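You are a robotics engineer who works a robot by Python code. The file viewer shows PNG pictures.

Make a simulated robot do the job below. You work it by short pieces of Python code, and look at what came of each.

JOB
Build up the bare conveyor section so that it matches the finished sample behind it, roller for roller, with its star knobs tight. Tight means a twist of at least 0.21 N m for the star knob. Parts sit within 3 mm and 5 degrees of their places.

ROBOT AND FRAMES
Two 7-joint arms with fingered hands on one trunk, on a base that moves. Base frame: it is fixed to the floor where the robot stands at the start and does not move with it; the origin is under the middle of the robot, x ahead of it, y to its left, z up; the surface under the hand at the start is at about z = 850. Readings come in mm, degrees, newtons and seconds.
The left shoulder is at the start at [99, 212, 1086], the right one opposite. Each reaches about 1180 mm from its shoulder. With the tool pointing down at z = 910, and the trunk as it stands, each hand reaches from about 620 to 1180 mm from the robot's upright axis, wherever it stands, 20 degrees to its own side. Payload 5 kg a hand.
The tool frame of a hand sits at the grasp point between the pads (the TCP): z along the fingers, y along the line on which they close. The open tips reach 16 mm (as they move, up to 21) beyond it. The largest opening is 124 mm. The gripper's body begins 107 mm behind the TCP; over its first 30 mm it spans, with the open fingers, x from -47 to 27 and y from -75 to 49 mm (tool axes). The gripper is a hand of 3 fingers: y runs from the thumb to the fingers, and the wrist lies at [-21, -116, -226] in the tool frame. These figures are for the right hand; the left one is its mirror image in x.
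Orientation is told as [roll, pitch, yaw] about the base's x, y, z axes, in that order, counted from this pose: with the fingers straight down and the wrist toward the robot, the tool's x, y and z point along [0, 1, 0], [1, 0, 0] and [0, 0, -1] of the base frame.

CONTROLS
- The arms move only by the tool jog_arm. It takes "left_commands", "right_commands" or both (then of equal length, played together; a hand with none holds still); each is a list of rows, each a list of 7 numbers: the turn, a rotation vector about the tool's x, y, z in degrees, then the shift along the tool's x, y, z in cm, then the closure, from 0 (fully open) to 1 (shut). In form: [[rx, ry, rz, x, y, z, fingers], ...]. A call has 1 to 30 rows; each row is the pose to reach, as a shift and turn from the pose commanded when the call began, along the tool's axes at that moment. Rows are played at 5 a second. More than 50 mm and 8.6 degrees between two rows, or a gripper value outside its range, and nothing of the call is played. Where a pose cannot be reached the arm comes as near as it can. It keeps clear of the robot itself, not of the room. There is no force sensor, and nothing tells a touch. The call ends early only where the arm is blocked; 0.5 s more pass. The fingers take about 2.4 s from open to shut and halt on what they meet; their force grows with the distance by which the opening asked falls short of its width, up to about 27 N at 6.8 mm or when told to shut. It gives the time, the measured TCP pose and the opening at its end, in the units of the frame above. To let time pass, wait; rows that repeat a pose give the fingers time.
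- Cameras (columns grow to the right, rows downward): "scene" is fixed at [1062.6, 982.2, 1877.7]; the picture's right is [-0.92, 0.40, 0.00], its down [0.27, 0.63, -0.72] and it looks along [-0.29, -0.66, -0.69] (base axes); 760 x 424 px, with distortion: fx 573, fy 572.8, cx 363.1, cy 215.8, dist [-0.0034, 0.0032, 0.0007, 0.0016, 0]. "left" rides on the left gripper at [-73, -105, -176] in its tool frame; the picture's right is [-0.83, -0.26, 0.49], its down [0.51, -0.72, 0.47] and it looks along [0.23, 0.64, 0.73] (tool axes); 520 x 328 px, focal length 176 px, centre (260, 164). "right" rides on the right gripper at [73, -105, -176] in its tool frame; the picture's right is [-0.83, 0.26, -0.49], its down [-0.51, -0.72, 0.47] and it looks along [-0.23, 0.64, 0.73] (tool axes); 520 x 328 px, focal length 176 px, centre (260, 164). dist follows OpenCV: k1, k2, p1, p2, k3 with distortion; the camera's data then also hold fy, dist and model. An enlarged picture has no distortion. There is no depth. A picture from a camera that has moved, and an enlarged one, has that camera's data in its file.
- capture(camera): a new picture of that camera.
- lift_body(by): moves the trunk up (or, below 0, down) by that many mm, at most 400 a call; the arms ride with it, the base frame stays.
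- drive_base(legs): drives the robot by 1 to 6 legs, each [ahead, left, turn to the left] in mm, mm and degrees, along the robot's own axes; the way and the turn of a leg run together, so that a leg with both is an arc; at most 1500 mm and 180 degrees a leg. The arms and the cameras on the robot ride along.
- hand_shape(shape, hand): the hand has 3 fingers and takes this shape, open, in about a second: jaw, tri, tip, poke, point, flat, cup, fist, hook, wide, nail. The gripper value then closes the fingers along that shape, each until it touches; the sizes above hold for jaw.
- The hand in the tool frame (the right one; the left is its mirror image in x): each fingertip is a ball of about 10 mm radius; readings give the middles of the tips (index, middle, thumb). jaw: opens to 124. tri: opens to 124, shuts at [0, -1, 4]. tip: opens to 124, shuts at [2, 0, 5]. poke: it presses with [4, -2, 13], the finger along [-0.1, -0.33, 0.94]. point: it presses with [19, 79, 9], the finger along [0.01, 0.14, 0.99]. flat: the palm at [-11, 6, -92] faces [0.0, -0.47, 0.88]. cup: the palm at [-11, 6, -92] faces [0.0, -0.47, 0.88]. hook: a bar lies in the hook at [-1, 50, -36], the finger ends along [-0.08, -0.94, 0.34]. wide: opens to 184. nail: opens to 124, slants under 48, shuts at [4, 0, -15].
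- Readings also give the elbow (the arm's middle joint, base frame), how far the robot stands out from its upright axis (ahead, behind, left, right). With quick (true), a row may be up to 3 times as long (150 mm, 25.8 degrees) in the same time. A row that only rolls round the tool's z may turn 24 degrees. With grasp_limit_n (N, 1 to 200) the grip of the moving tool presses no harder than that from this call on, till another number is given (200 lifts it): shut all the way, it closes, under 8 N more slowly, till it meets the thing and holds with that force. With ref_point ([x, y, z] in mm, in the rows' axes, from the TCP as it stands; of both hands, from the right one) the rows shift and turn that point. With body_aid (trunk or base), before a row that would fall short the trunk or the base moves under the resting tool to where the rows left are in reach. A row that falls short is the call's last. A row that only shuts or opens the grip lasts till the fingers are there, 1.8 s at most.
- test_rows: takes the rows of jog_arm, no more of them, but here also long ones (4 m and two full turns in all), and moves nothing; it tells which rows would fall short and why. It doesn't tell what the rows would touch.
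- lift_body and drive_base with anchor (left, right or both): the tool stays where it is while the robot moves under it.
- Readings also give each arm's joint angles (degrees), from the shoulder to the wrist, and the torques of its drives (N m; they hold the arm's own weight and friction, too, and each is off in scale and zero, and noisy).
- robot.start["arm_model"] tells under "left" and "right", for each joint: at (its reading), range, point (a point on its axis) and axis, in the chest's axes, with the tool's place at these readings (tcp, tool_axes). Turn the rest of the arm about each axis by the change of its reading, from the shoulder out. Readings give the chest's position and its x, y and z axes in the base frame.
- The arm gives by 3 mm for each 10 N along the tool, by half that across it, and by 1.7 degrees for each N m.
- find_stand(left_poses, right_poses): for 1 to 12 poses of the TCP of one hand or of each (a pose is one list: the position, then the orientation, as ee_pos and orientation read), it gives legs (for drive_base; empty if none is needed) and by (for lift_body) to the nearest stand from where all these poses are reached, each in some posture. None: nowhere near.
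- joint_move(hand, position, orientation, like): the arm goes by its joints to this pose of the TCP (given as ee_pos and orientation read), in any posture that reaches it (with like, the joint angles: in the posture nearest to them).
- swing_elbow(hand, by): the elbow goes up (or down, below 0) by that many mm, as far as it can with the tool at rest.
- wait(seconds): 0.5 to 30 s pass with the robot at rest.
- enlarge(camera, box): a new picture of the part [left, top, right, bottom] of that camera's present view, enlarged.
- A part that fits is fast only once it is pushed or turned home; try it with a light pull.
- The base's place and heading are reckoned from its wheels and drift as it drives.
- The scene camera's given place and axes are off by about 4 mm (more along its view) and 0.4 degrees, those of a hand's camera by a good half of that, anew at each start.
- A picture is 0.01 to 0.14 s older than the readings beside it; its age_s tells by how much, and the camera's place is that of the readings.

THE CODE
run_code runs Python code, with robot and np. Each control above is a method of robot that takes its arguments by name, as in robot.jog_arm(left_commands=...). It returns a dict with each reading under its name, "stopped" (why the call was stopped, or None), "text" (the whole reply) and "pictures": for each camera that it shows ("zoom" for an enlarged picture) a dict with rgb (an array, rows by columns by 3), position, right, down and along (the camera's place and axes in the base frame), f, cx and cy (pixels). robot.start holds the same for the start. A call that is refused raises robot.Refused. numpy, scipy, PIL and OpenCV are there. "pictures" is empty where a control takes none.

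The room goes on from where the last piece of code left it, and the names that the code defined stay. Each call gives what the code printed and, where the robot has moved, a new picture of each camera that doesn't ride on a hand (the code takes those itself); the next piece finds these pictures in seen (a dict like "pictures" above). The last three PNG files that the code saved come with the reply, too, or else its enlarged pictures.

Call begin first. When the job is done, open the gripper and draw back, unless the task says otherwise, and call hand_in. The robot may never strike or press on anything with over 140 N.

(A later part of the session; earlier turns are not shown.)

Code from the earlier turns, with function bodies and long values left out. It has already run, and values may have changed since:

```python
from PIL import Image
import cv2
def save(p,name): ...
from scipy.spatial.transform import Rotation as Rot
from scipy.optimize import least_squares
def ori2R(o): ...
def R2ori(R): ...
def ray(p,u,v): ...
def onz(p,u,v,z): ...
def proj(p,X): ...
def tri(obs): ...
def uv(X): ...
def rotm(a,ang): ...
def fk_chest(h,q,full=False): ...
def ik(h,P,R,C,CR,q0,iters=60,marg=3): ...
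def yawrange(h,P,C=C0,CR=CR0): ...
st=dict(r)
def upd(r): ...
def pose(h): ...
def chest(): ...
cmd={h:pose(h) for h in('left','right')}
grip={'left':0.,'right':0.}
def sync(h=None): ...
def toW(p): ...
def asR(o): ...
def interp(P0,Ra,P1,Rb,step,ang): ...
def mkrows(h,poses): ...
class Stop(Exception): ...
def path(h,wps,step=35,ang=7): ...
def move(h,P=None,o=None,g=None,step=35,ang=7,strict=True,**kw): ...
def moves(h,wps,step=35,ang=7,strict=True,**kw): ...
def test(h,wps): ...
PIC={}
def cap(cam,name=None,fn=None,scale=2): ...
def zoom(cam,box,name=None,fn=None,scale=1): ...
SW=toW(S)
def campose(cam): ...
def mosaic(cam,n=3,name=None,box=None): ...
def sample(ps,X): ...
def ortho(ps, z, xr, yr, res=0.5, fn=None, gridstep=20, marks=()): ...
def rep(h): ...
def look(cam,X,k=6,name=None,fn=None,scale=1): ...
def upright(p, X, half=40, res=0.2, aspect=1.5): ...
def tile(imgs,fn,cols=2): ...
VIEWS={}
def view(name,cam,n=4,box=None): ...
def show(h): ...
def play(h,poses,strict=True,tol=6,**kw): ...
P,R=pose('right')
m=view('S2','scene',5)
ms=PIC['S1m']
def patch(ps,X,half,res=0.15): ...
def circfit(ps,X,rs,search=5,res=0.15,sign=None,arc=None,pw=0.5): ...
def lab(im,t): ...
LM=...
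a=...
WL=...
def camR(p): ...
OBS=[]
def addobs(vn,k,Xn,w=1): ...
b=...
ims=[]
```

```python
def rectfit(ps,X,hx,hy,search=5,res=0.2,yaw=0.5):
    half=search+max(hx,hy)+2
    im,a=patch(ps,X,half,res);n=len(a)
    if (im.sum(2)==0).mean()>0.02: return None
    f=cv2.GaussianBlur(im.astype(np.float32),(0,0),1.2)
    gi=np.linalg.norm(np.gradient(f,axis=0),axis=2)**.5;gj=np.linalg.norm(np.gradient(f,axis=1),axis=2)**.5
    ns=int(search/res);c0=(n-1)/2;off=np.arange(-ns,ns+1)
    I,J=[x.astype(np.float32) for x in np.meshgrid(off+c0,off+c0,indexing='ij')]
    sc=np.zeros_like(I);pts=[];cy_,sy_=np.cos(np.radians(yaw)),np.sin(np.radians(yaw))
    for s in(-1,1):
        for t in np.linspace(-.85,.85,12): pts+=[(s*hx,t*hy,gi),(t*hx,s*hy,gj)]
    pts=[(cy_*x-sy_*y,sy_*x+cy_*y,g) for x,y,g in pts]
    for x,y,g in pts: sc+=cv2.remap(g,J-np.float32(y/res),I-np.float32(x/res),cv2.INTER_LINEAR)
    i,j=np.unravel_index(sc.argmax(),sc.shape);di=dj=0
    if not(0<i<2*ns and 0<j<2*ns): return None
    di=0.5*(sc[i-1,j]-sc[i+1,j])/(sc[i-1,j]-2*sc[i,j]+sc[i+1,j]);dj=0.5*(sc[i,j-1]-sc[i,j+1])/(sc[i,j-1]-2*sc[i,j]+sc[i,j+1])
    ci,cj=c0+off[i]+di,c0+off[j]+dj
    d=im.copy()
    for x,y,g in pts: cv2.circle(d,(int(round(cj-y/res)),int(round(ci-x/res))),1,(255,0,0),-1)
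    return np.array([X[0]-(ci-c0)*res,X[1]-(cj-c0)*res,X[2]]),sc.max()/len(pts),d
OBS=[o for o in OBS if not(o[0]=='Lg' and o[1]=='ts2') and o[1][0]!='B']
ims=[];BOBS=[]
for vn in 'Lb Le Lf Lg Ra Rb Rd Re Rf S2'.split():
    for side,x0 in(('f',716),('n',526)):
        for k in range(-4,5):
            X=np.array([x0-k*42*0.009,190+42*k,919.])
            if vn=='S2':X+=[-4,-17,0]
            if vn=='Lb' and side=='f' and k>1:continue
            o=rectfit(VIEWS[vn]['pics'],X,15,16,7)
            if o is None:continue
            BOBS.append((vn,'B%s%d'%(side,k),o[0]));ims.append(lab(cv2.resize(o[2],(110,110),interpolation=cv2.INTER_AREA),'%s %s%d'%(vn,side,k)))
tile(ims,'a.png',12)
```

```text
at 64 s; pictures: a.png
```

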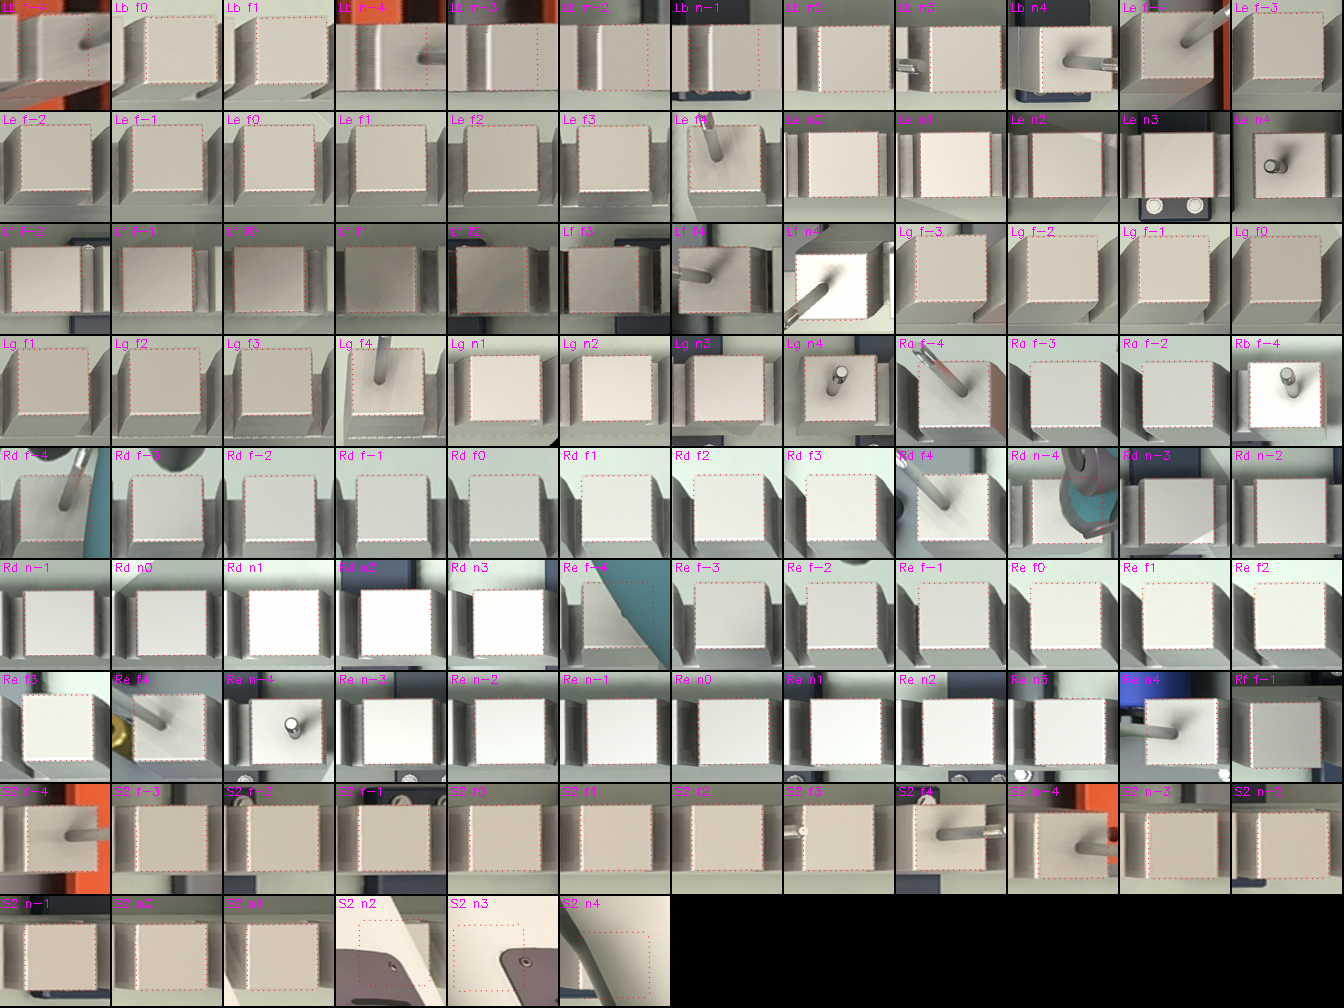

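```python
bad={('Lb','Bf-4'),('Lb','Bn-4'),('Lb','Bn-3'),('Lb','Bn-2'),('Lb','Bn-1'),('Rd','Bn-4'),('Rd','Bf-4'),('Re','Bf-4'),('S2','Bn2'),('S2','Bn3'),('S2','Bn4')}
OBS=[o for o in OBS if o[1][0]!='B' and o[0]!='S2']
for vn,k,X in BOBS:
    if (vn,k) not in bad: addobs(vn,k,X,0.7)
ims=[]
for k,(X,rs) in LM.items():
    if k[0]=='t':continue
    rs=[8.8,3.8] if k[0]=='s' else [3.75]
    X=np.array(X,float)+[-2,-17,0];X[2]=873
    o=circfit(VIEWS['S2']['pics'],X,rs,10,0.2)
    if o: ims.append(lab(cv2.resize(o[2],(150,150)),k));addobs('S2',k,o[0],0.5)
tile(ims,'a.png',6)
MOUNT={}
for h in('left','right'):
    vs=[v for v in VIEWS.values() if v['cam']==h]
    T=np.array([v['tool'][1].T@(v['pics'][0]['position']-v['tool'][0]) for v in vs])
    Rs=Rot.from_matrix([v['tool'][1].T@camR(v['pics'][0]) for v in vs]);Rm=Rs.mean()
    print(h,T.mean(0),T.std(0),(Rm.inv()*Rs).as_rotvec(degrees=True).std(0))
    print('fk',np.array([v['fk'][0]-v['tool'][0] for v in vs if 'fk' in v]).T)
    MOUNT[h]=(np.array([-73. if h=='left' else 73.,-105,-176]),Rm.as_matrix())
def rv(x): return Rot.from_rotvec(np.radians(x)).as_matrix()
def fuse(h,tool,p):
    t,Rm=MOUNT[h];R2=camR(p)@Rm.T;R=Rot.from_matrix([tool[1],R2]).mean().as_matrix()
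    return (tool[0]+p['position']-R@t)/2,R
def runBA():
    vn=[k for k in VIEWS if VIEWS[k]['cam']!='scene' and any(o[0]==k for o in OBS)];lm=sorted({o[1] for o in OBS if o[1][0]!='B'})
    T0={k:fuse(VIEWS[k]['cam'],VIEWS[k]['tool'],VIEWS[k]['pics'][0]) for k in vn}
    x0=np.r_[np.zeros(18),[621,190,919,0.5,190,42],np.zeros(6*len(vn)),np.concatenate([LM[k][0] for k in lm])].astype(float)
    def unpack(x):
        he={h:(MOUNT[h][0]+x[6*i:6*i+3],MOUNT[h][1]@rv(x[6*i+3:6*i+6])) for i,h in enumerate(('left','right'))}
        cams={'S2':(SW['position']+x[12:15],rv(x[15:18])@camR(SW))}
        for i,k in enumerate(vn):
            d=x[24+6*i:30+6*i];P=T0[k][0]+d[:3];R=rv(d[3:])@T0[k][1];t,Rm=he[VIEWS[k]['cam']]
            cams[k]=(P+R@t,R@Rm)
        L={k:x[24+6*len(vn)+3*i:][:3] for i,k in enumerate(lm)}
        f=x[18:24]
        for s,sg in(('f',1),('n',-1)):
            for k in range(-4,5):L['B%s%d'%(s,k)]=f[:3]+rv([0,0,f[3]])@[sg*f[4]/2,k*f[5],0]
        return he,cams,L
    def res(x,dbg=False):
        he,cams,L=unpack(x);r=[]
        for v,k,c,w in OBS:
            o,R=cams[v];d=R.T@(L[k]-o);n=np.linalg.norm(d);e=(d-c*n)
            r.append(e*w/(0.12+n*0.0004*(0.4 if v=='S2' else 1)))
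            if dbg and np.linalg.norm(e)>0.6:print(v,k,e)
        r=np.concatenate(r);r=np.sign(r)*np.sqrt(2*(np.sqrt(1+r*r)-1))
        pr=[x[0:3]/2.5,x[3:6]/0.25,x[6:9]/2.5,x[9:12]/0.25,x[12:15]/20,x[15:18]/1]
        for i in range(len(vn)):pr+=[x[24+6*i:27+6*i]/0.5,x[27+6*i:30+6*i]/0.07]
        return np.r_[r,np.concatenate(pr)]
    s=least_squares(res,x0,x_scale='jac');res(s.x,True);x=s.x
    sd=np.sqrt(np.diag(np.linalg.inv(s.jac.T@s.jac)))
    print('cost',s.cost,len(s.fun));print('HE',x[:12],sd[:12]);print('scene',x[12:18]);print('frame',x[18:24],sd[18:24])
    for i,k in enumerate(vn):print(k,x[24+6*i:30+6*i])
    he,cams,L=unpack(x)
    for k in lm:print(k,L[k])
    return he,cams,L,x[18:24]
HE,CAMS,LMK,FR=runBA()
```

```text
left [ -72.79 -105.71 -176.63] [1.4  0.77 0.74] [0.07 0.08 0.09]
fk [[-0.46  1.67 -0.26  0.19  1.68  0.03 -1.2 ]
 [ 0.91 -0.35  0.85 -0.72 -1.1  -0.04  0.05]
 [ 1.74 -0.37  0.88  1.02  0.54 -0.55  1.64]]
right [  72.82 -103.72 -177.32] [0.64 0.67 0.77] [0.11 0.08 0.05]
fk [[ 0.72  1.1  -1.01  0.51  0.87  0.73]
 [ 0.79  1.43 -1.41  0.14  0.08  1.1 ]
 [ 0.76  1.4  -0.62  0.19  1.72 -0.67]]
S2 g2f [-5.15 -7.6  -2.27]
S2 g2n [ 0.33 -8.14 -1.6 ]
cost 52.06181988784076 597
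HE [ 0.75 -2.36  0.63 -0.07  0.13 -0.02  0.91  1.94 -0.76  0.18 -0.03 -0.12] [0.41 0.41 1.78 0.06 0.06 0.05 0.46 0.44 1.78 0.06 0.07 0.05]
scene [-0.47  9.16 -5.8   0.06  0.    0.23]
frame [620.05 189.94 919.09   0.65 191.71  42.05] [0.23 0.25 1.79 0.04 0.16 0.04]
La [-0.    0.32  0.16  0.01 -0.01  0.01]
Lb [ 0.54  0.25 -0.08  0.01 -0.01  0.02]
Lc [ 0.16  0.19  0.01 -0.   -0.01  0.02]
Ld [-0.5   0.05  0.06  0.01  0.02 -0.01]
Ra [ 0.12  0.48  0.21  0.03 -0.04 -0.01]
Le [ 0.29 -0.31  0.15  0.   -0.01 -0.02]
Lf [ 0.39 -0.33 -0.43 -0.02 -0.02 -0.01]
Lg [-0.78 -0.57  0.26 -0.02  0.03 -0.01]
Rb [ 0.53  0.49  0.08  0.03 -0.03  0.05]
Rc [-0.98 -0.45 -0.44 -0.02  0.05  0.02]
Rd [ 0.1  -0.09  0.12 -0.05  0.03 -0.01]
Re [ 0.03 -0.38  0.34 -0.    0.   -0.03]
Rf [-0.04  0.3  -0.28  0.02 -0.01 -0.01]
L1 [ 0.16  0.05 -0.17  0.01 -0.    0.  ]
g1f [ 871.29 -167.18  878.03]
g1n [ 527.19 -171.45  877.73]
g2f [ 872.37 -242.21  877.7 ]
g2n [ 528.05 -246.61  877.36]
o1f [869.75 -57.2  873.27]
o1n [525.83 -61.45 872.85]
o2f [ 870.51 -112.18  873.2 ]
o2n [ 526.48 -116.48  872.86]
sp1 [751.23 452.26 871.16]
sp2 [753.99 498.95 871.25]
sp3 [807.99 614.4  871.02]
sp4 [811.29 707.99 870.61]
ts1 [506.73 407.56 858.69]
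ts2 [868.37 411.62 858.54]
ts3 [863.66 741.3  860.43]
at 64 s; pictures: a.png
```

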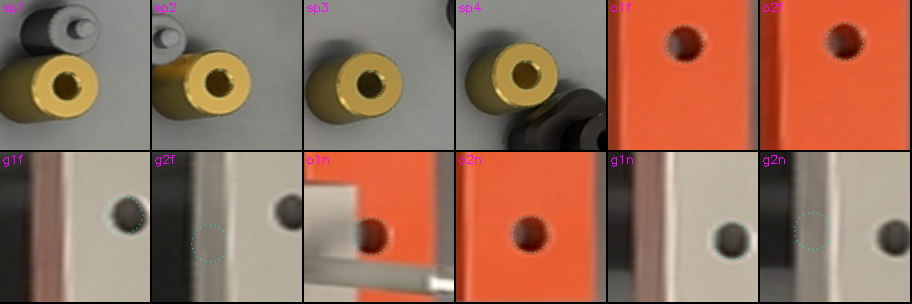

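```python
OBS=[o for o in OBS if not(o[0]=='S2' and o[1] in('g2f','g2n'))]
def calib(p):
    q=dict(p);cam=p['cam']
    if cam=='scene': o,R=CAMS['S2']
    else:
        P,Rt=fuse(cam,p['tool'],p);t,Rm=HE[cam];o=P+Rt@t;R=Rt@Rm;q['toolf']=(P,Rt)
    q.update(position=o,right=R[:,0],down=R[:,1],along=R[:,2]);return q
def addblocks(vn):
    ps=[calib(p) for p in VIEWS[vn]['pics']];ims=[]
    for k,X in LMK.items():
        if k[0]!='B':continue
        d=X-ps[0]['position']
        if -d[2]/np.linalg.norm(d)<0.6:continue
        o=rectfit(ps,X,15,16,3.5,yaw=0.65)
        if o is None or o[1]<2.0:continue
        c=camR(ps[0]).T@(o[0]-ps[0]['position']);OBS.append((vn,k,c/np.linalg.norm(c),0.7))
        ims.append(lab(cv2.resize(o[2],(110,110),interpolation=cv2.INTER_AREA),'%s %s %.1f'%(vn,k[1:],o[1])))
    return ims
ims=[]
move('left',[600,420,1040],[0,28,0]);view('Lh','left');show('left');ims+=addblocks('Lh')
move('left',[620,400,1060],[28,10,0]);view('Li','left');show('left');ims+=addblocks('Li')
move('left',[600,260,1060],[-28,10,0]);view('Lj','left');show('left');ims+=addblocks('Lj')
move('left',[560,600,1080],[0,0,0])
move('right',[600,-30,1040],[0,28,0]);view('Rh','right');show('right');ims+=addblocks('Rh')
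move('right',[620,-20,1060],[-28,10,0]);view('Ri','right');show('right');ims+=addblocks('Ri')
move('right',[600,120,1060],[28,10,0]);view('Rj','right');show('right');ims+=addblocks('Rj')
move('right',[600,-200,1090],[0,0,0])
tile(ims,'a.png',12)
```

```text
STOPPED None err 6.634087311116445 0.20295393804828224
left P [ 599.68  413.68 1038.  ] ori [ 0.2 28.1  0.1] gap 123.9 q [146.2, 44.7, -92.8, 95.9, 98.3, -94.3, 51.2] elbow [ 310.17  757.14 1210.5 ] t 65.9
Traceback (most recent call last):
  File "code19", line 21, in <module>
    move('left',[600,420,1040],[0,28,0]);view('Lh','left');show('left');ims+=addblocks('Lh')
    ~~~~^^^^^^^^^^^^^^^^^^^^^^^^^^^^^^^^
  File "code8", line 50, in move
    return play(h,path(h,[(P,o,g)],step,ang),strict,**kw)
  File "code14", line 14, in play
    if strict: raise Stop(r['stopped'])
               ^^^^^^^^^^^^^^^^^^^^^^^^
Stop: None
at 66 s; pictures: scene
```

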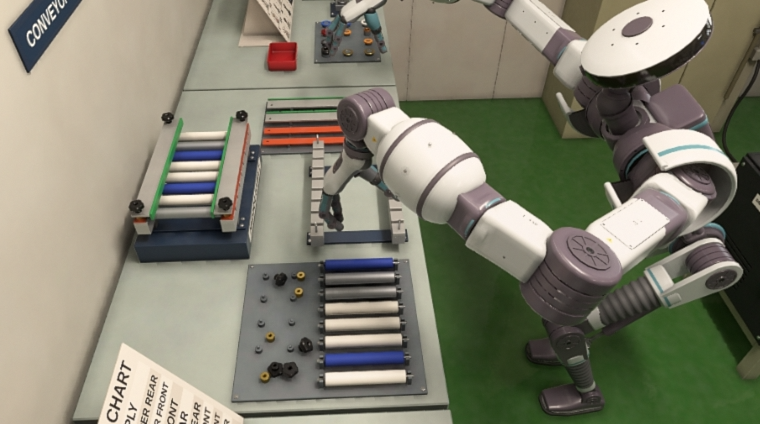

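```python
print(st['text'])
for i in range(4):
    upd(robot.wait(seconds=0.5));show('left');print(chest()[0],st['robot x, y, heading'])
```

```text
clock: 65.9
left_ee_pos: [708.1, 171.3, 1038.0]
left_orientation: [0.2, 28.1, -20.9]
left_finger_gap: 123.9
left_shape: jaw
left_fingertips: [[-8.7, 70.3, 3.7], [15.3, 71.7, 4.4], [-0.5, -72.0, 2.1]]
left_joint angles: [146.2, 44.7, -92.8, 95.9, 98.3, -94.3, 51.2]
left_joint torques: [37.37, -4.4, 19.21, -4.48, -0.39, 0.36, 0.17]
left_elbow: [560.9, 595.7, 1210.5]
right_ee_pos: [490.2, -400.2, 1086.9]
right_orientation: [0.3, 0.1, -20.7]
right_finger_gap: 124.0
right_shape: jaw
right_fingertips: [[8.9, 71.2, 4.0], [-17.1, 72.1, 5.2], [-1.2, -71.8, 2.3]]
right_joint angles: [142.2, 73.0, -80.9, 105.4, -98.6, 81.0, -147.5]
right_joint torques: [25.7, -7.65, 19.34, -3.37, -0.49, -1.16, 0.13]
right_elbow: [-27.1, -443.8, 1139.7]
left joints allow a turn about the tool's z of: [120.0, -100.0]
trunk travel left (down, up): [-275.0, 288.0]
robot x, y, heading: [-40.5, 265.6, -20.8]
stands out: [840.0, 297.0, 605.0, 741.0]
chest position: [36.5, 234.6, 1097.6]
chest axes: [[0.754, -0.2876, -0.5905], [0.3565, 0.9343, 0.0002], [0.5517, -0.2107, 0.807]]
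left P [ 599.54  414.06 1038.1 ] ori [ 0.2 28.1  0.1] gap 123.9 q [146.2, 44.7, -92.8, 95.9, 98.3, -94.3, 51.2] elbow [ 310.17  757.14 1210.5 ] t 66.4
[ -50.1   232.38 1097.7 ] [-40.5, 265.6, -20.8]
left P [ 599.41  414.11 1038.2 ] ori [ 0.2 28.1  0.1] gap 123.9 q [146.2, 44.7, -92.8, 95.9, 98.3, -94.3, 51.2] elbow [ 310.17  757.14 1210.5 ] t 66.9
[ -50.23  232.44 1097.7 ] [-40.5, 265.6, -20.8]
left P [ 599.77  414.57 1039.8 ] ori [ 0.2 28.1  0.1] gap 123.9 q [146.2, 44.7, -92.8, 95.9, 98.3, -94.3, 51.2] elbow [ 310.17  757.14 1210.5 ] t 67.4
[ -50.23  232.44 1097.7 ] [-40.5, 265.7, -20.8]
left P [ 599.67  414.54 1039.8 ] ori [ 0.2 28.1  0.1] gap 123.9 q [146.2, 44.7, -92.8, 95.9, 98.3, -94.3, 51.2] elbow [ 310.17  757.14 1210.5 ] t 68.0
[ -50.23  232.44 1097.7 ] [-40.5, 265.7, -20.8]
at 68 s; pictures: scene
```

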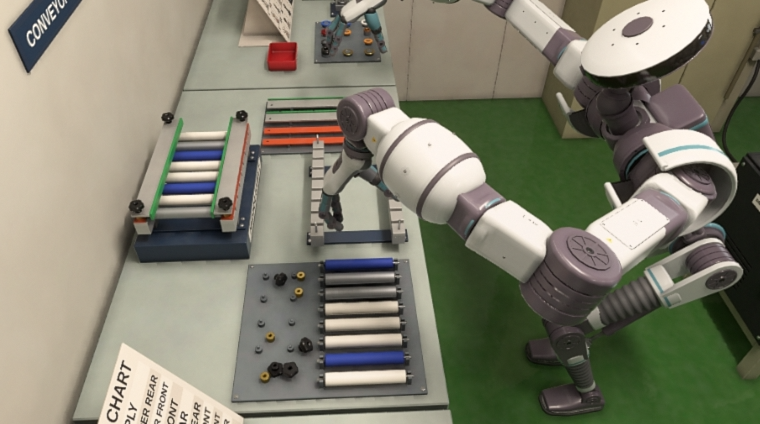

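```python
def est(h):
    p=cap(h);P,R=fuse(h,pose(h),p);return P,R
for i in range(3):
    r=upd(robot.jog_arm(left_commands=[[0,0,0,0,0,0,0]]*3));P,R=est('left');print(P,R2ori(R),st['left_joint angles'])
```

```text
[ 597.68  414.17 1039.36] [ 0.12 28.11  0.07] [146.2, 44.8, -92.7, 96.1, 98.3, -94.3, 51.3]
[ 597.72  414.26 1039.29] [ 0.17 28.12  0.08] [146.2, 44.8, -92.7, 96.0, 98.3, -94.3, 51.3]
[ 597.76  414.17 1039.24] [ 0.17 28.12  0.07] [146.2, 44.8, -92.7, 96.1, 98.3, -94.3, 51.3]
at 71 s; pictures: scene
```

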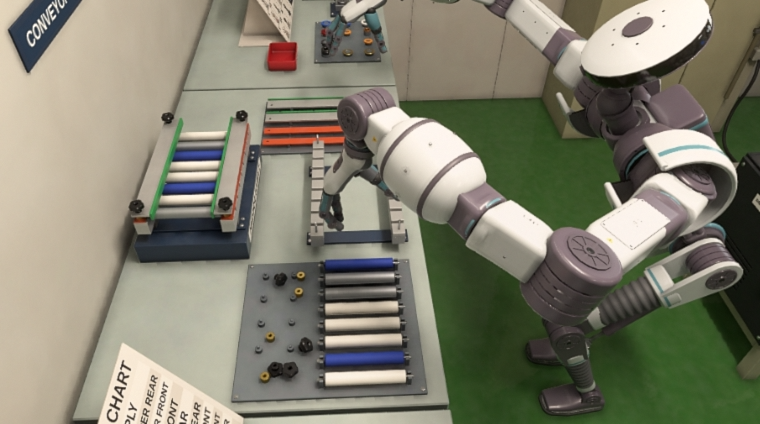

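```python
def est(h):
    p=cap(h);P,R=fuse(h,pose(h),p)
    C,CR=chest();Pf,Rf=fk_chest(h,st[h+'_joint angles'])
    return P,R
def resync(h,w=1.):
    P,R=est(h);P0,Ra=cmd[h]
    cmd[h]=(P0+w*(P-P0),Ra@Rot.from_rotvec(w*Rot.from_matrix(Ra.T@R).as_rotvec()).as_matrix())
def goto(h,P=None,o=None,via=(),fine=False,step=35,ang=7,**kw):
    P=cmd[h][0].copy() if P is None else np.array(P,float);R=cmd[h][1].copy() if o is None else asR(o)
    resync(h);moves(h,list(via)+[(P,R)],step,ang,tol=10,**kw)
    if fine:
        for w in(1.,0.5):
            resync(h,w)
            if np.linalg.norm(cmd[h][0]-P)<0.5 and np.degrees(Rot.from_matrix(R.T@cmd[h][1]).magnitude())<0.15:break
            move(h,P,R)
ims=[]
view('Lh','left');ims+=addblocks('Lh')
goto('left',[620,400,1060],[28,10,0]);view('Li','left');show('left');ims+=addblocks('Li')
goto('left',[600,260,1060],[-28,10,0]);view('Lj','left');show('left');ims+=addblocks('Lj')
goto('left',[560,600,1080],[0,0,0]);show('left')
goto('right',[600,-30,1040],[0,28,0]);view('Rh','right');show('right');ims+=addblocks('Rh')
goto('right',[620,-20,1060],[-28,10,0]);view('Ri','right');show('right');ims+=addblocks('Ri')
goto('right',[600,120,1060],[28,10,0]);view('Rj','right');show('right');ims+=addblocks('Rj')
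goto('right',[600,-200,1090],[0,0,0]);show('right');show('left')
tile(ims,'a.png',12)
```

```text
left P [ 620.77  402.28 1060.2 ] ori [27.7 10.   0. ] gap 123.9 q [152.9, 36.7, -99.8, 103.7, 76.1, -99.3, 50.3] elbow [ 330.52  705.51 1262.7 ] t 73.2
left P [ 602.43  261.14 1058.  ] ori [-27.7  10.2  -0. ] gap 123.9 q [139.0, 46.1, -84.5, 110.3, 86.6, -68.0, 79.2] elbow [ 309.23  766.   1173.4 ] t 76.4
left P [ 558.59  600.25 1081.8 ] ori [-0.1 -0.4  0.2] gap 123.9 q [144.3, 73.1, -83.4, 115.7, 80.1, -82.1, 43.1] elbow [ 123.92  894.09 1153.2 ] t 79.5
right P [ 604.88  -28.2  1042.2 ] ori [-0.  27.9  0.2] gap 124.0 q [140.9, 51.0, -85.7, 94.8, -85.7, 98.4, -135.8] elbow [ 286.72 -329.75 1178.1 ] t 82.0
right P [ 615.15  -22.01 1058.6 ] ori [-28.    9.8  -0.1] gap 124.0 q [146.6, 46.6, -92.1, 107.0, -110.0, 102.5, -137.0] elbow [ 300.2  -300.15 1212.7 ] t 84.6
right P [ 597.38  118.88 1063.3 ] ori [27.9 10.6 -0. ] gap 124.0 q [133.6, 54.4, -76.8, 110.8, -90.8, 71.9, -109.4] elbow [ 272.62 -348.55 1138.7 ] t 87.2
right P [ 601.2  -199.71 1088.1 ] ori [ 0.5 -0.3 -0. ] gap 124.0 q [134.4, 73.1, -73.8, 105.8, -100.5, 81.4, -147.4] elbow [ 133.47 -427.78 1133.2 ] t 89.6
left P [ 558.61  600.47 1081.6 ] ori [-0.1 -0.4  0.3] gap 123.9 q [142.9, 73.2, -82.9, 115.8, 79.5, -81.7, 43.2] elbow [ 125.91  891.97 1156.8 ] t 89.6
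at 90 s; pictures: scene, a.png
```

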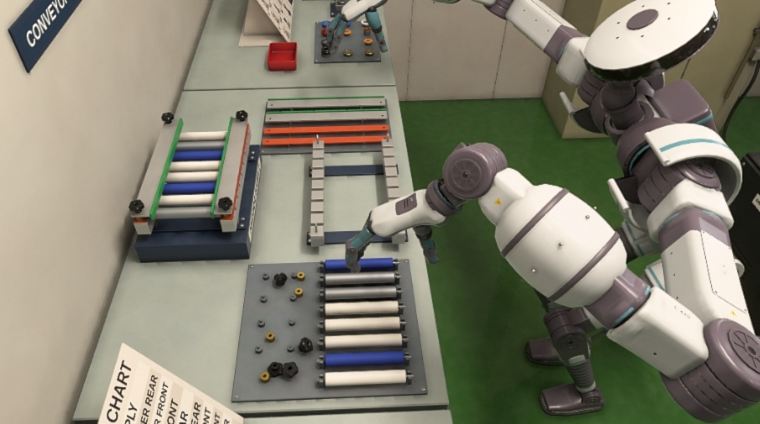

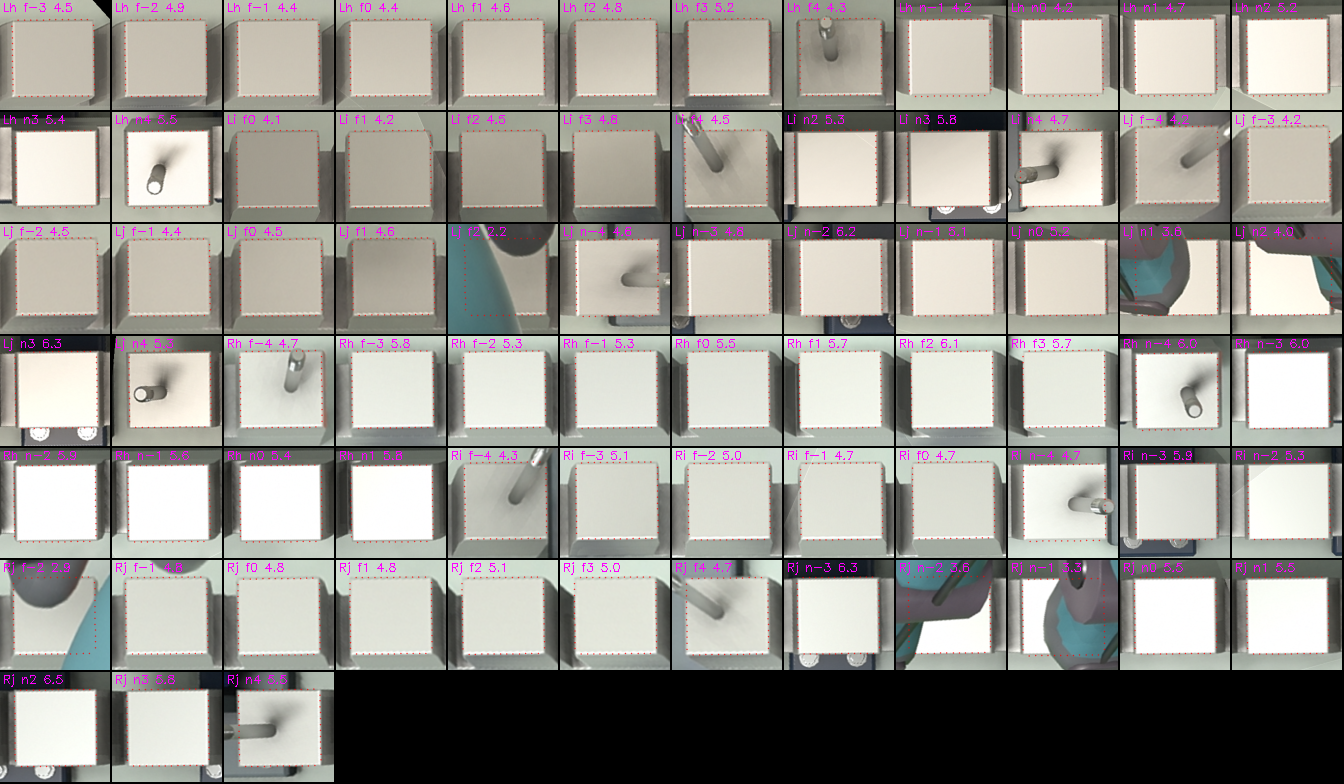

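```python
bad={('Lj','Bf2'),('Lj','Bn1'),('Lj','Bn2'),('Rj','Bf-2'),('Rj','Bn-2'),('Rj','Bn-1')}
OBS=[o for o in OBS if (o[0],o[1]) not in bad]
HE,CAMS,LMK,FR=runBA()
def vp(vn):
    o,R=CAMS[vn];return [dict(p,position=o,right=R[:,0],down=R[:,1],along=R[:,2]) for p in VIEWS[vn]['pics']]
def F(x,y,z=0): return FR[:3]+rv([0,0,FR[3]])@np.array([x,y,z],float)
ims=[]
for sx in(1,-1):
  for sy in(1,-1):
    X=F(sx*96,sy*172,15)
    n=0
    for vn in CAMS:
        ps=vp(vn);d=X-ps[0]['position']
        if -d[2]/np.linalg.norm(d)>0.85:continue
        im=upright(ps,X,25,0.2,0.7)
        if (im.sum(2)==0).mean()<0.05: ims.append(lab(im,'%s %d %d %.2f'%(vn,sx,sy,-d[2]/np.linalg.norm(d))))
tile(ims,'a.png',8)
```

```text
Rh Bn-2 [0.53 0.14 0.32]
cost 45.43477245476883 834
HE [ 0.74 -2.36 -0.49 -0.1   0.12 -0.06  1.3   1.74 -1.56  0.21  0.   -0.15] [0.37 0.37 0.54 0.05 0.06 0.04 0.4  0.39 0.54 0.05 0.06 0.04]
scene [-0.47  8.06 -2.57  0.16  0.02  0.26]
frame [620.12 189.91 919.99   0.67 191.83  42.02] [0.22 0.22 0.51 0.03 0.15 0.03]
La [-0.03  0.31  0.12  0.01 -0.01  0.  ]
Lb [ 0.45  0.21 -0.09  0.01 -0.01  0.01]
Lc [ 0.14  0.21 -0.01  0.   -0.    0.01]
Ld [-0.55  0.07  0.04  0.01  0.03 -0.02]
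Ra [ 0.29  0.28  0.3   0.03 -0.04 -0.01]
Le [ 0.36 -0.43  0.03  0.02 -0.01 -0.03]
Lf [ 0.52 -0.3  -0.58 -0.02 -0.03 -0.02]
Lg [-0.78 -0.71  0.18 -0.    0.02 -0.02]
Rb [ 0.53  0.44  0.19  0.02 -0.04  0.05]
Rc [-0.94 -0.41 -0.22 -0.02  0.05  0.02]
Rd [ 0.23 -0.36  0.06 -0.04  0.02 -0.02]
Re [ 0.27 -0.52  0.34 -0.02 -0.   -0.05]
Rf [-0.03  0.24 -0.26  0.02 -0.01 -0.01]
L1 [ 0.14  0.02 -0.18  0.01 -0.   -0.01]
Lh [ 0.31  0.32  0.31 -0.05 -0.02  0.01]
Li [ 0.19 -0.24  0.06 -0.01 -0.02  0.08]
Lj [-0.5   0.17 -0.11  0.02  0.02 -0.01]
Rh [-0.34  0.46 -0.48 -0.    0.03  0.01]
Ri [-0.35  0.12  0.05  0.01  0.02  0.04]
Rj [ 0.08  0.11  0.25  0.01  0.01 -0.02]
g1f [ 871.67 -167.11  878.84]
g1n [ 527.36 -171.45  878.67]
g2f [ 872.71 -242.14  878.78]
g2n [ 528.29 -246.58  878.72]
o1f [870.03 -57.07 874.11]
o1n [525.97 -61.45 873.63]
o2f [ 870.85 -112.08  874.02]
o2n [ 526.64 -116.49  873.68]
sp1 [751.25 452.24 872.06]
sp2 [754.   498.95 872.15]
sp3 [807.95 614.49 871.91]
sp4 [811.15 708.01 871.64]
ts1 [506.65 407.42 859.62]
ts2 [868.41 411.7  859.47]
ts3 [863.55 741.49 861.31]
at 90 s; pictures: a.png
```

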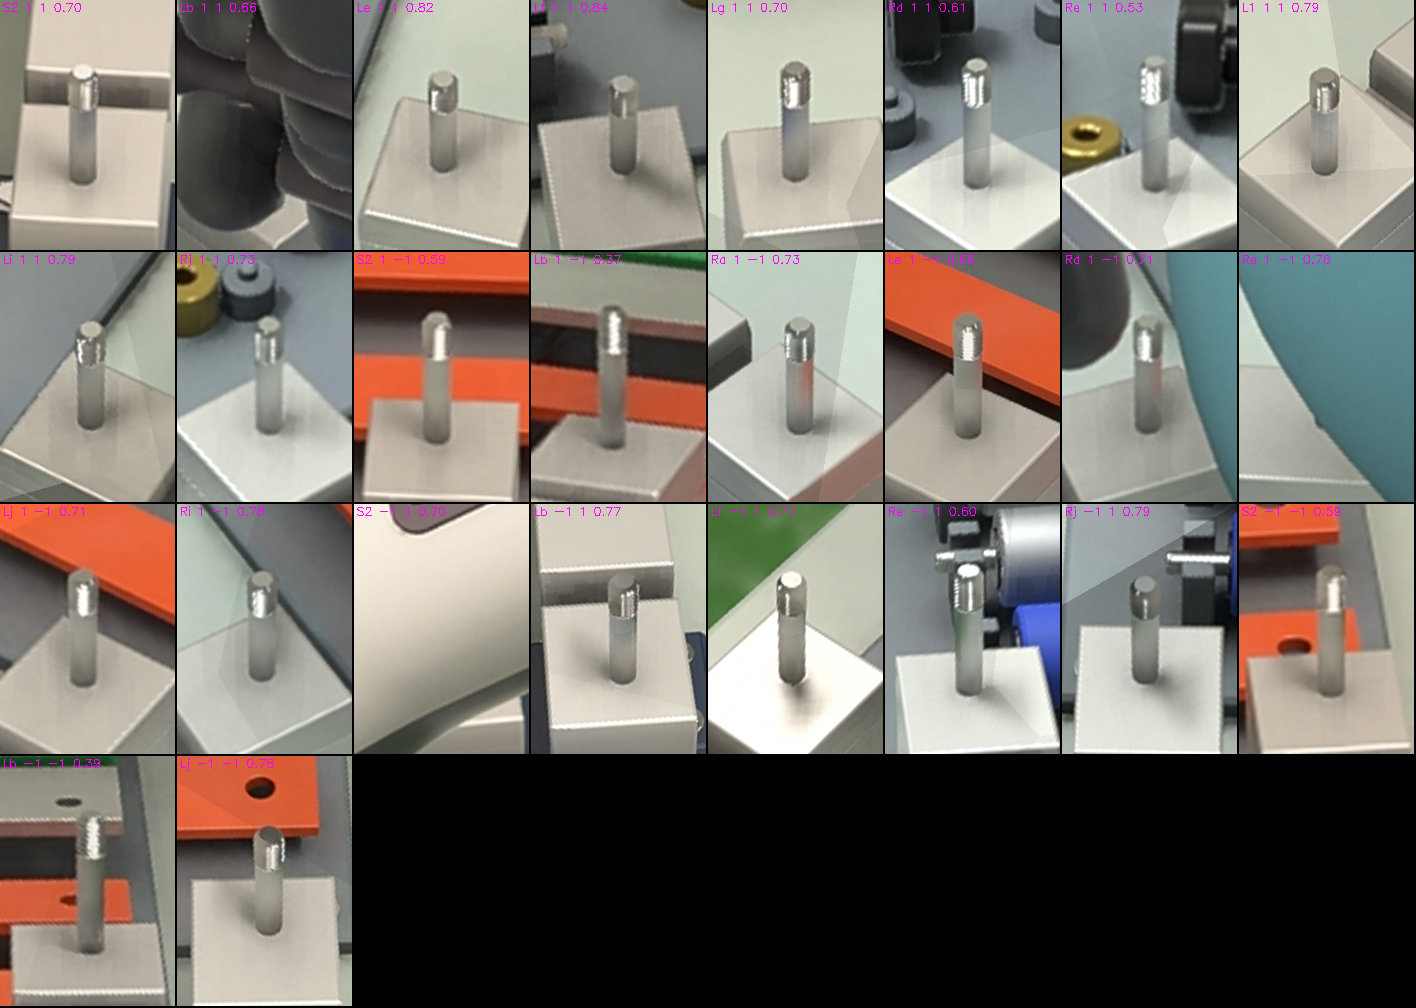

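```python
CAMS['S']=CAMS['S2']
def ups(Xs,vns,half=30,res=0.2,aspect=1.0):
    ims=[]
    for X in Xs:
        for vn in vns:
            im=upright(vp(vn),X,half,res,aspect)
            if (im.sum(2)==0).mean()<0.15: ims.append(lab(im,vn))
    return ims
tile(ups([[795,462,870],[735,648,870],[775,700,870]],['S2','La','Lc','Ld','L1','Rd','Rj','Rf','Lg'],30,0.22),'a.png',5)
tile([ortho(vp(vn),876,(500,730),(395,760),0.4) for vn in('L1','S2','Lb','Ld')],'b.png',2)
```

```text
at 90 s; pictures: a.png, b.png
```

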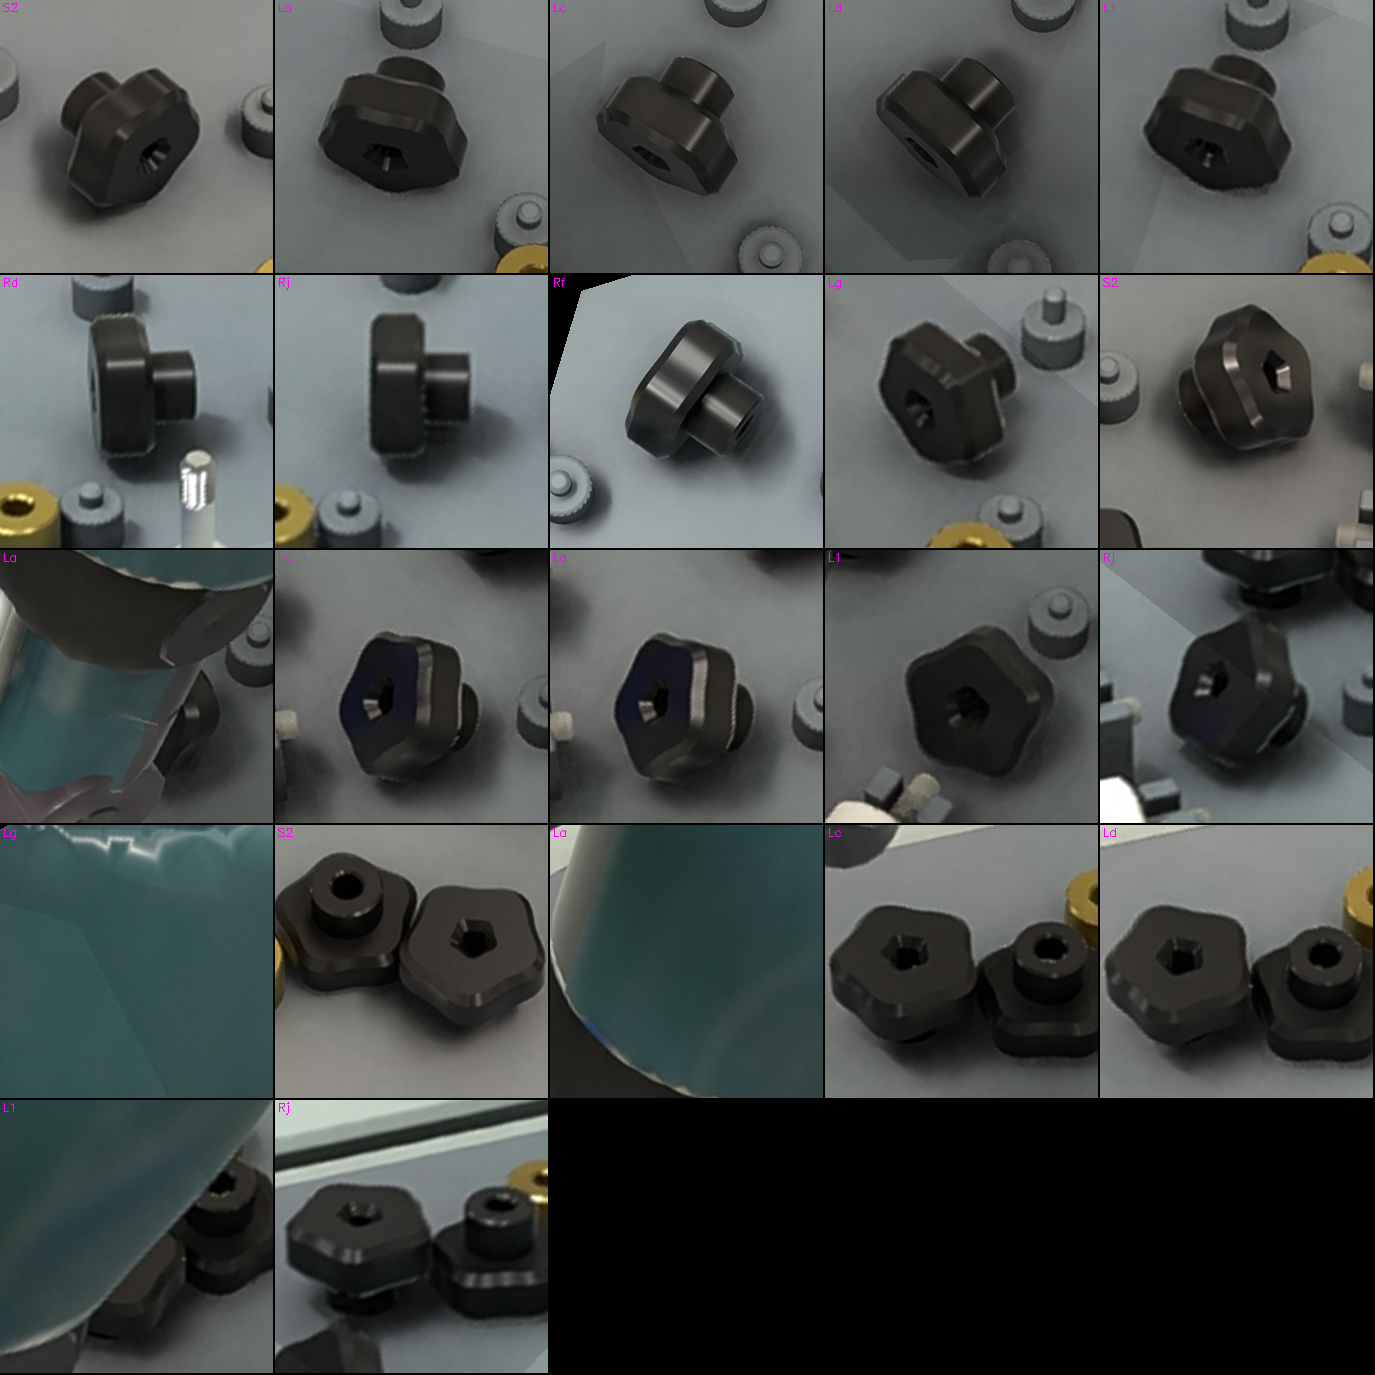

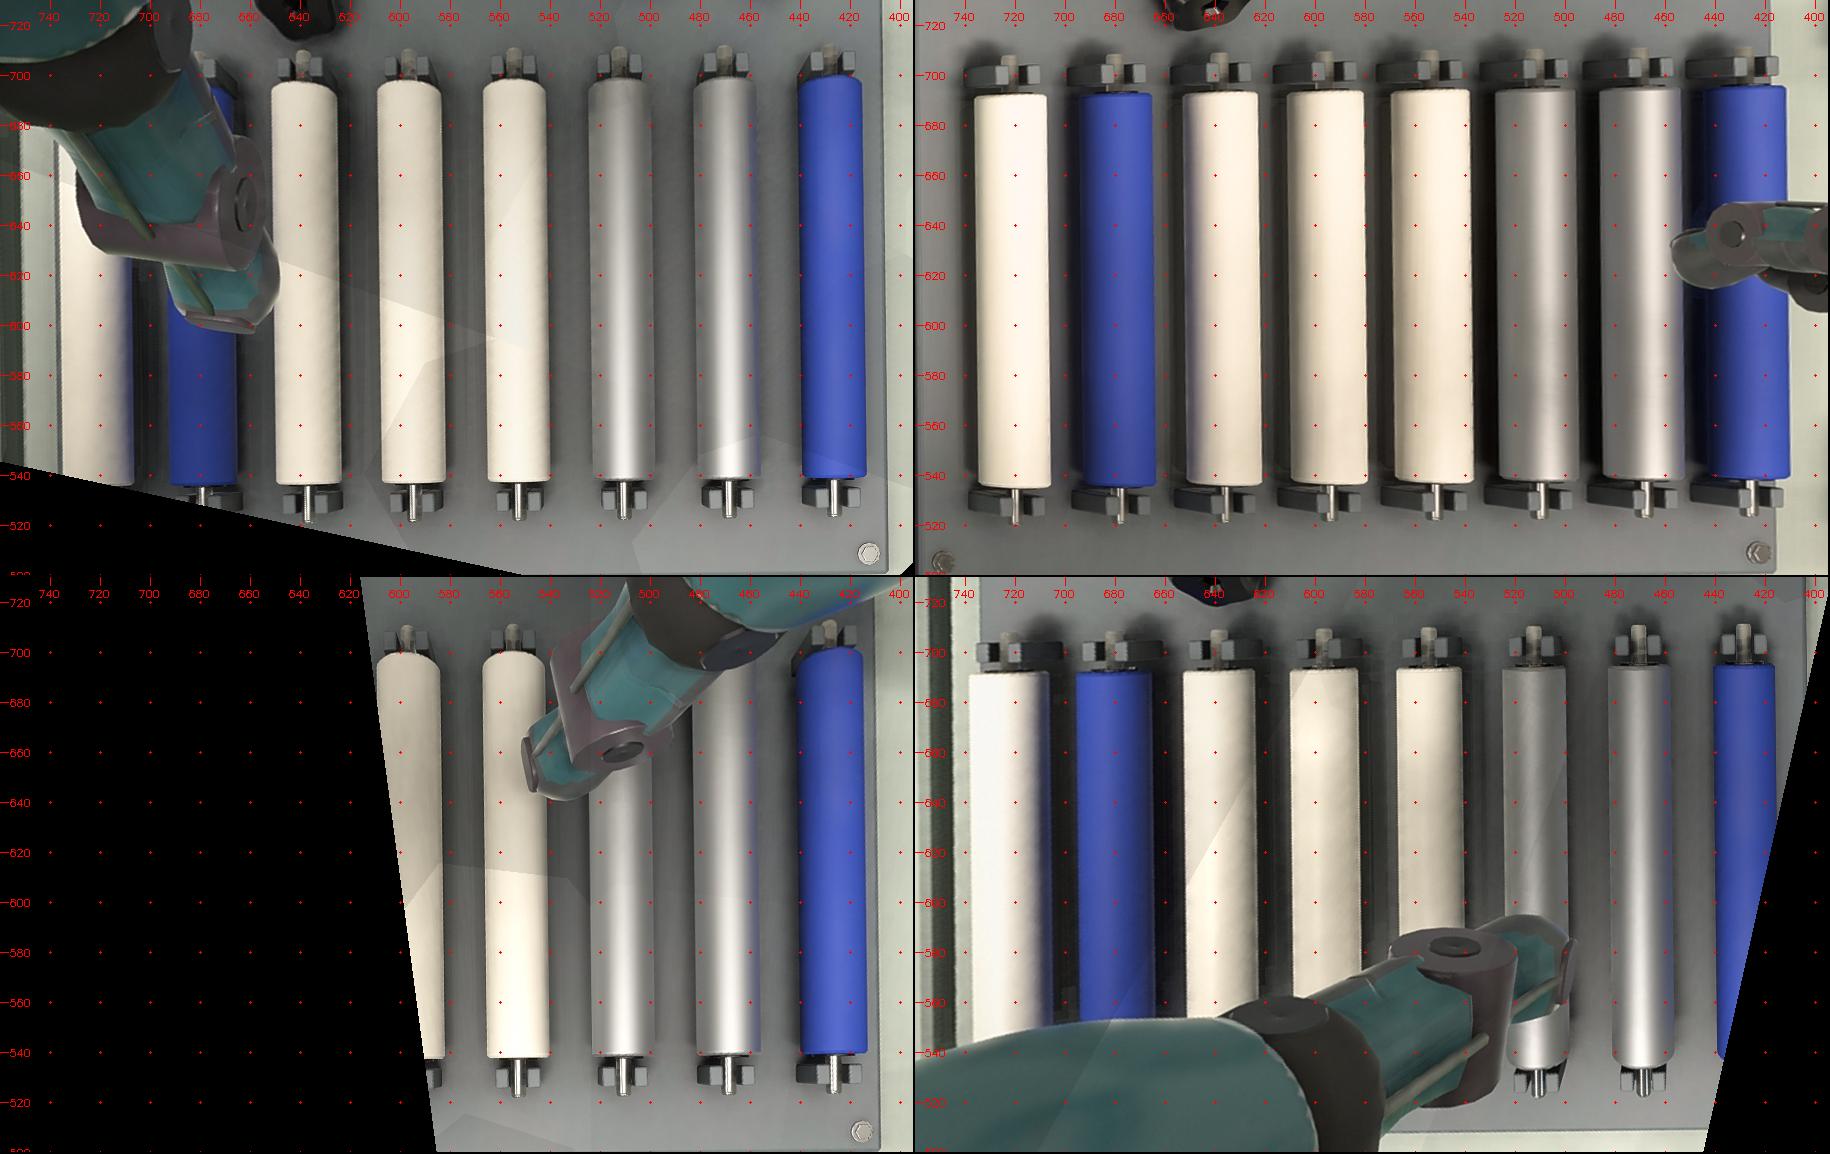

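```python
def cz(cam,box,fn=None,scale=1):
    p=calib(zoom(cam,box))
    if fn: Image.fromarray(p['rgb']).save(fn)
    return p
def campose(cam):
    if cam=='scene':
        o,R=CAMS['S2'];return dict(position=o,right=R[:,0],down=R[:,1],along=R[:,2],f=573.,cx=363.1,cy=215.8)
    P,R=pose(cam);t,Rm=HE[cam];Rc=R@Rm
    return dict(position=P+R@t,right=Rc[:,0],down=Rc[:,1],along=Rc[:,2],f=175.7,cx=260.,cy=164.)
def look(cam,X,k=6):
    p=campose(cam);w,hh=(760,424) if cam=='scene' else (520,328)
    u,v=proj(p,X);bw,bh=int(np.ceil(w/k)),int(np.ceil(hh/k))
    l=int(np.clip(round(u-bw/2),0,w-bw));t=int(np.clip(round(v-bh/2),0,hh-bh))
    return calib(zoom(cam,[l,t,l+bw,t+bh]))
def setgrip(h,g,n=1,**kw):
    return play(h,[(cmd[h][0],cmd[h][1],g)]*n,**kw)
def shape(h,s):
    upd(robot.hand_shape(shape=s,hand=h));grip[h]=0.
goto('left',[640,520,1020],[0,0,0])
TIPS={};ims=[]
for s in('jaw','tri','tip','nail'):
    shape('left',s);TIPS[s]=[]
    for g in(0,.3,.5,.6,.7,.75,.8,.85,.9,1):
        setgrip('left',g,2);TIPS[s].append((g,st['left_finger_gap'],np.array(st['left_fingertips'])))
        print(s,g,st['left_finger_gap'],st['left_fingertips'])
        if g in(.75,):
            P=pose('left')[0]+[0,0,25]
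            ims.append(lab(upright(look('scene',P,5),P,60,0.3,1.3),s));ims.append(upright(look('left',P,2.2),P,60,0.3,1.3))
shape('left','jaw')
tile(ims,'a.png',2)
```

```text
jaw 0 123.9 [[-8.7, 70.3, 3.7], [15.3, 71.7, 4.4], [-0.5, -72.0, 2.1]]
jaw 0.3 86.7 [[-8.0, 53.2, 5.6], [15.7, 52.6, 4.7], [0.5, -52.9, 3.6]]
jaw 0.5 61.4 [[-8.0, 39.8, 5.0], [14.2, 40.1, 5.3], [0.5, -41.6, 3.5]]
jaw 0.6 47.3 [[-8.3, 34.5, 5.3], [15.4, 33.6, 4.8], [-0.4, -33.5, 4.2]]
jaw 0.7 37.1 [[-7.2, 26.4, 4.6], [15.3, 30.2, 5.0], [-0.1, -27.7, 2.9]]
jaw 0.75 29.7 [[-8.1, 25.0, 5.5], [14.6, 24.9, 6.1], [0.6, -24.3, 4.6]]
jaw 0.8 26.5 [[-8.2, 20.8, 5.0], [15.6, 20.9, 3.9], [0.1, -21.8, 3.2]]
jaw 0.85 17.0 [[-7.5, 18.4, 6.0], [15.2, 18.0, 4.2], [0.2, -19.0, 2.5]]
jaw 0.9 14.1 [[-8.0, 14.6, 4.5], [14.3, 16.2, 4.8], [-0.1, -13.7, 2.0]]
jaw 1 0.0 [[-11.1, 5.2, 4.8], [14.8, 2.9, 3.1], [-0.3, -4.0, 2.3]]
tri 0 117.6 [[-12.7, 70.9, 3.5], [13.0, 71.3, 5.5], [-0.2, -72.5, 2.2]]
tri 0.3 87.7 [[-11.8, 53.6, 4.9], [12.9, 53.2, 5.3], [0.2, -53.5, 3.6]]
tri 0.5 62.3 [[-12.7, 41.0, 4.9], [11.7, 40.9, 4.5], [-0.2, -42.3, 4.1]]
tri 0.6 47.2 [[-11.2, 33.8, 5.5], [11.4, 34.2, 5.0], [0.0, -34.0, 5.5]]
tri 0.7 38.1 [[-12.3, 28.0, 6.6], [12.8, 27.4, 4.9], [-0.5, -30.3, 2.4]]
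tri 0.75 30.6 [[-12.3, 25.0, 5.6], [11.9, 25.7, 4.6], [-0.3, -25.8, 2.8]]
tri 0.8 24.8 [[-12.0, 20.9, 5.0], [11.6, 21.8, 4.8], [-0.8, -21.9, 2.3]]
tri 0.85 16.6 [[-12.3, 19.1, 4.8], [11.7, 19.5, 5.1], [0.4, -19.5, 3.3]]
tri 0.9 12.3 [[-13.1, 15.6, 5.0], [11.9, 15.6, 4.8], [-0.7, -16.1, 2.8]]
tri 1 0.0 [[-11.9, 4.4, 3.5], [13.8, 4.8, 4.4], [0.5, -4.2, 2.5]]
tip 0 118.7 [[0.0, 70.7, 2.4], [12.7, -3.7, -55.7], [0.1, -71.7, 1.7]]
tip 0.3 85.4 [[-0.1, 52.3, 4.7], [13.1, -4.1, -57.0], [1.0, -54.1, 3.7]]
tip 0.5 61.0 [[-0.4, 40.8, 5.0], [13.1, -4.1, -57.0], [0.6, -42.4, 2.9]]
tip 0.6 45.5 [[-0.1, 33.7, 5.9], [13.3, -4.9, -57.4], [0.1, -35.5, 4.2]]
tip 0.7 38.0 [[-0.6, 27.8, 5.0], [13.0, -3.5, -56.3], [0.7, -29.6, 4.1]]
tip 0.75 28.4 [[-1.8, 22.8, 5.0], [13.0, -3.5, -56.3], [0.0, -22.1, 3.3]]
tip 0.8 24.4 [[-1.9, 22.2, 5.4], [13.0, -3.5, -56.3], [0.4, -22.5, 4.3]]
tip 0.85 17.9 [[-2.4, 19.4, 4.8], [13.0, -3.5, -56.3], [-0.8, -18.4, 4.5]]
tip 0.9 10.4 [[-2.7, 15.6, 5.3], [13.0, -3.5, -56.3], [0.1, -14.7, 3.8]]
tip 1 0.0 [[-4.1, 5.5, 5.2], [13.2, -4.0, -62.7], [1.0, -8.3, 2.7]]
nail 0 116.0 [[-1.0, 70.4, 2.9], [12.4, -5.0, -56.7], [-0.7, -71.9, 2.3]]
nail 0.3 87.2 [[0.7, 53.5, 5.0], [13.0, -5.1, -56.9], [0.8, -54.1, 4.1]]
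nail 0.5 61.9 [[-1.2, 41.4, -3.7], [13.0, -5.1, -56.9], [0.0, -41.4, -5.7]]
nail 0.6 49.8 [[-3.1, 34.3, -12.8], [13.0, -5.1, -56.9], [-2.3, -35.0, -14.5]]
nail 0.7 36.8 [[-4.5, 28.4, -14.2], [13.0, -5.1, -56.9], [-3.6, -28.7, -16.3]]
nail 0.75 31.5 [[-4.0, 25.0, -15.1], [13.0, -5.1, -56.9], [-3.2, -26.2, -15.2]]
nail 0.8 24.8 [[-5.0, 22.7, -14.7], [13.0, -5.1, -56.9], [-3.5, -22.6, -16.7]]
nail 0.85 17.9 [[-5.5, 18.8, -14.6], [13.0, -5.1, -56.9], [-3.2, -20.4, -16.0]]
nail 0.9 12.1 [[-4.4, 16.4, -14.2], [13.0, -5.1, -56.9], [-2.8, -16.4, -17.3]]
nail 1 0.1 [[-7.1, 4.9, -15.1], [13.2, -5.1, -60.7], [-2.4, -8.9, -17.2]]
at 143 s; pictures: scene, a.png
```

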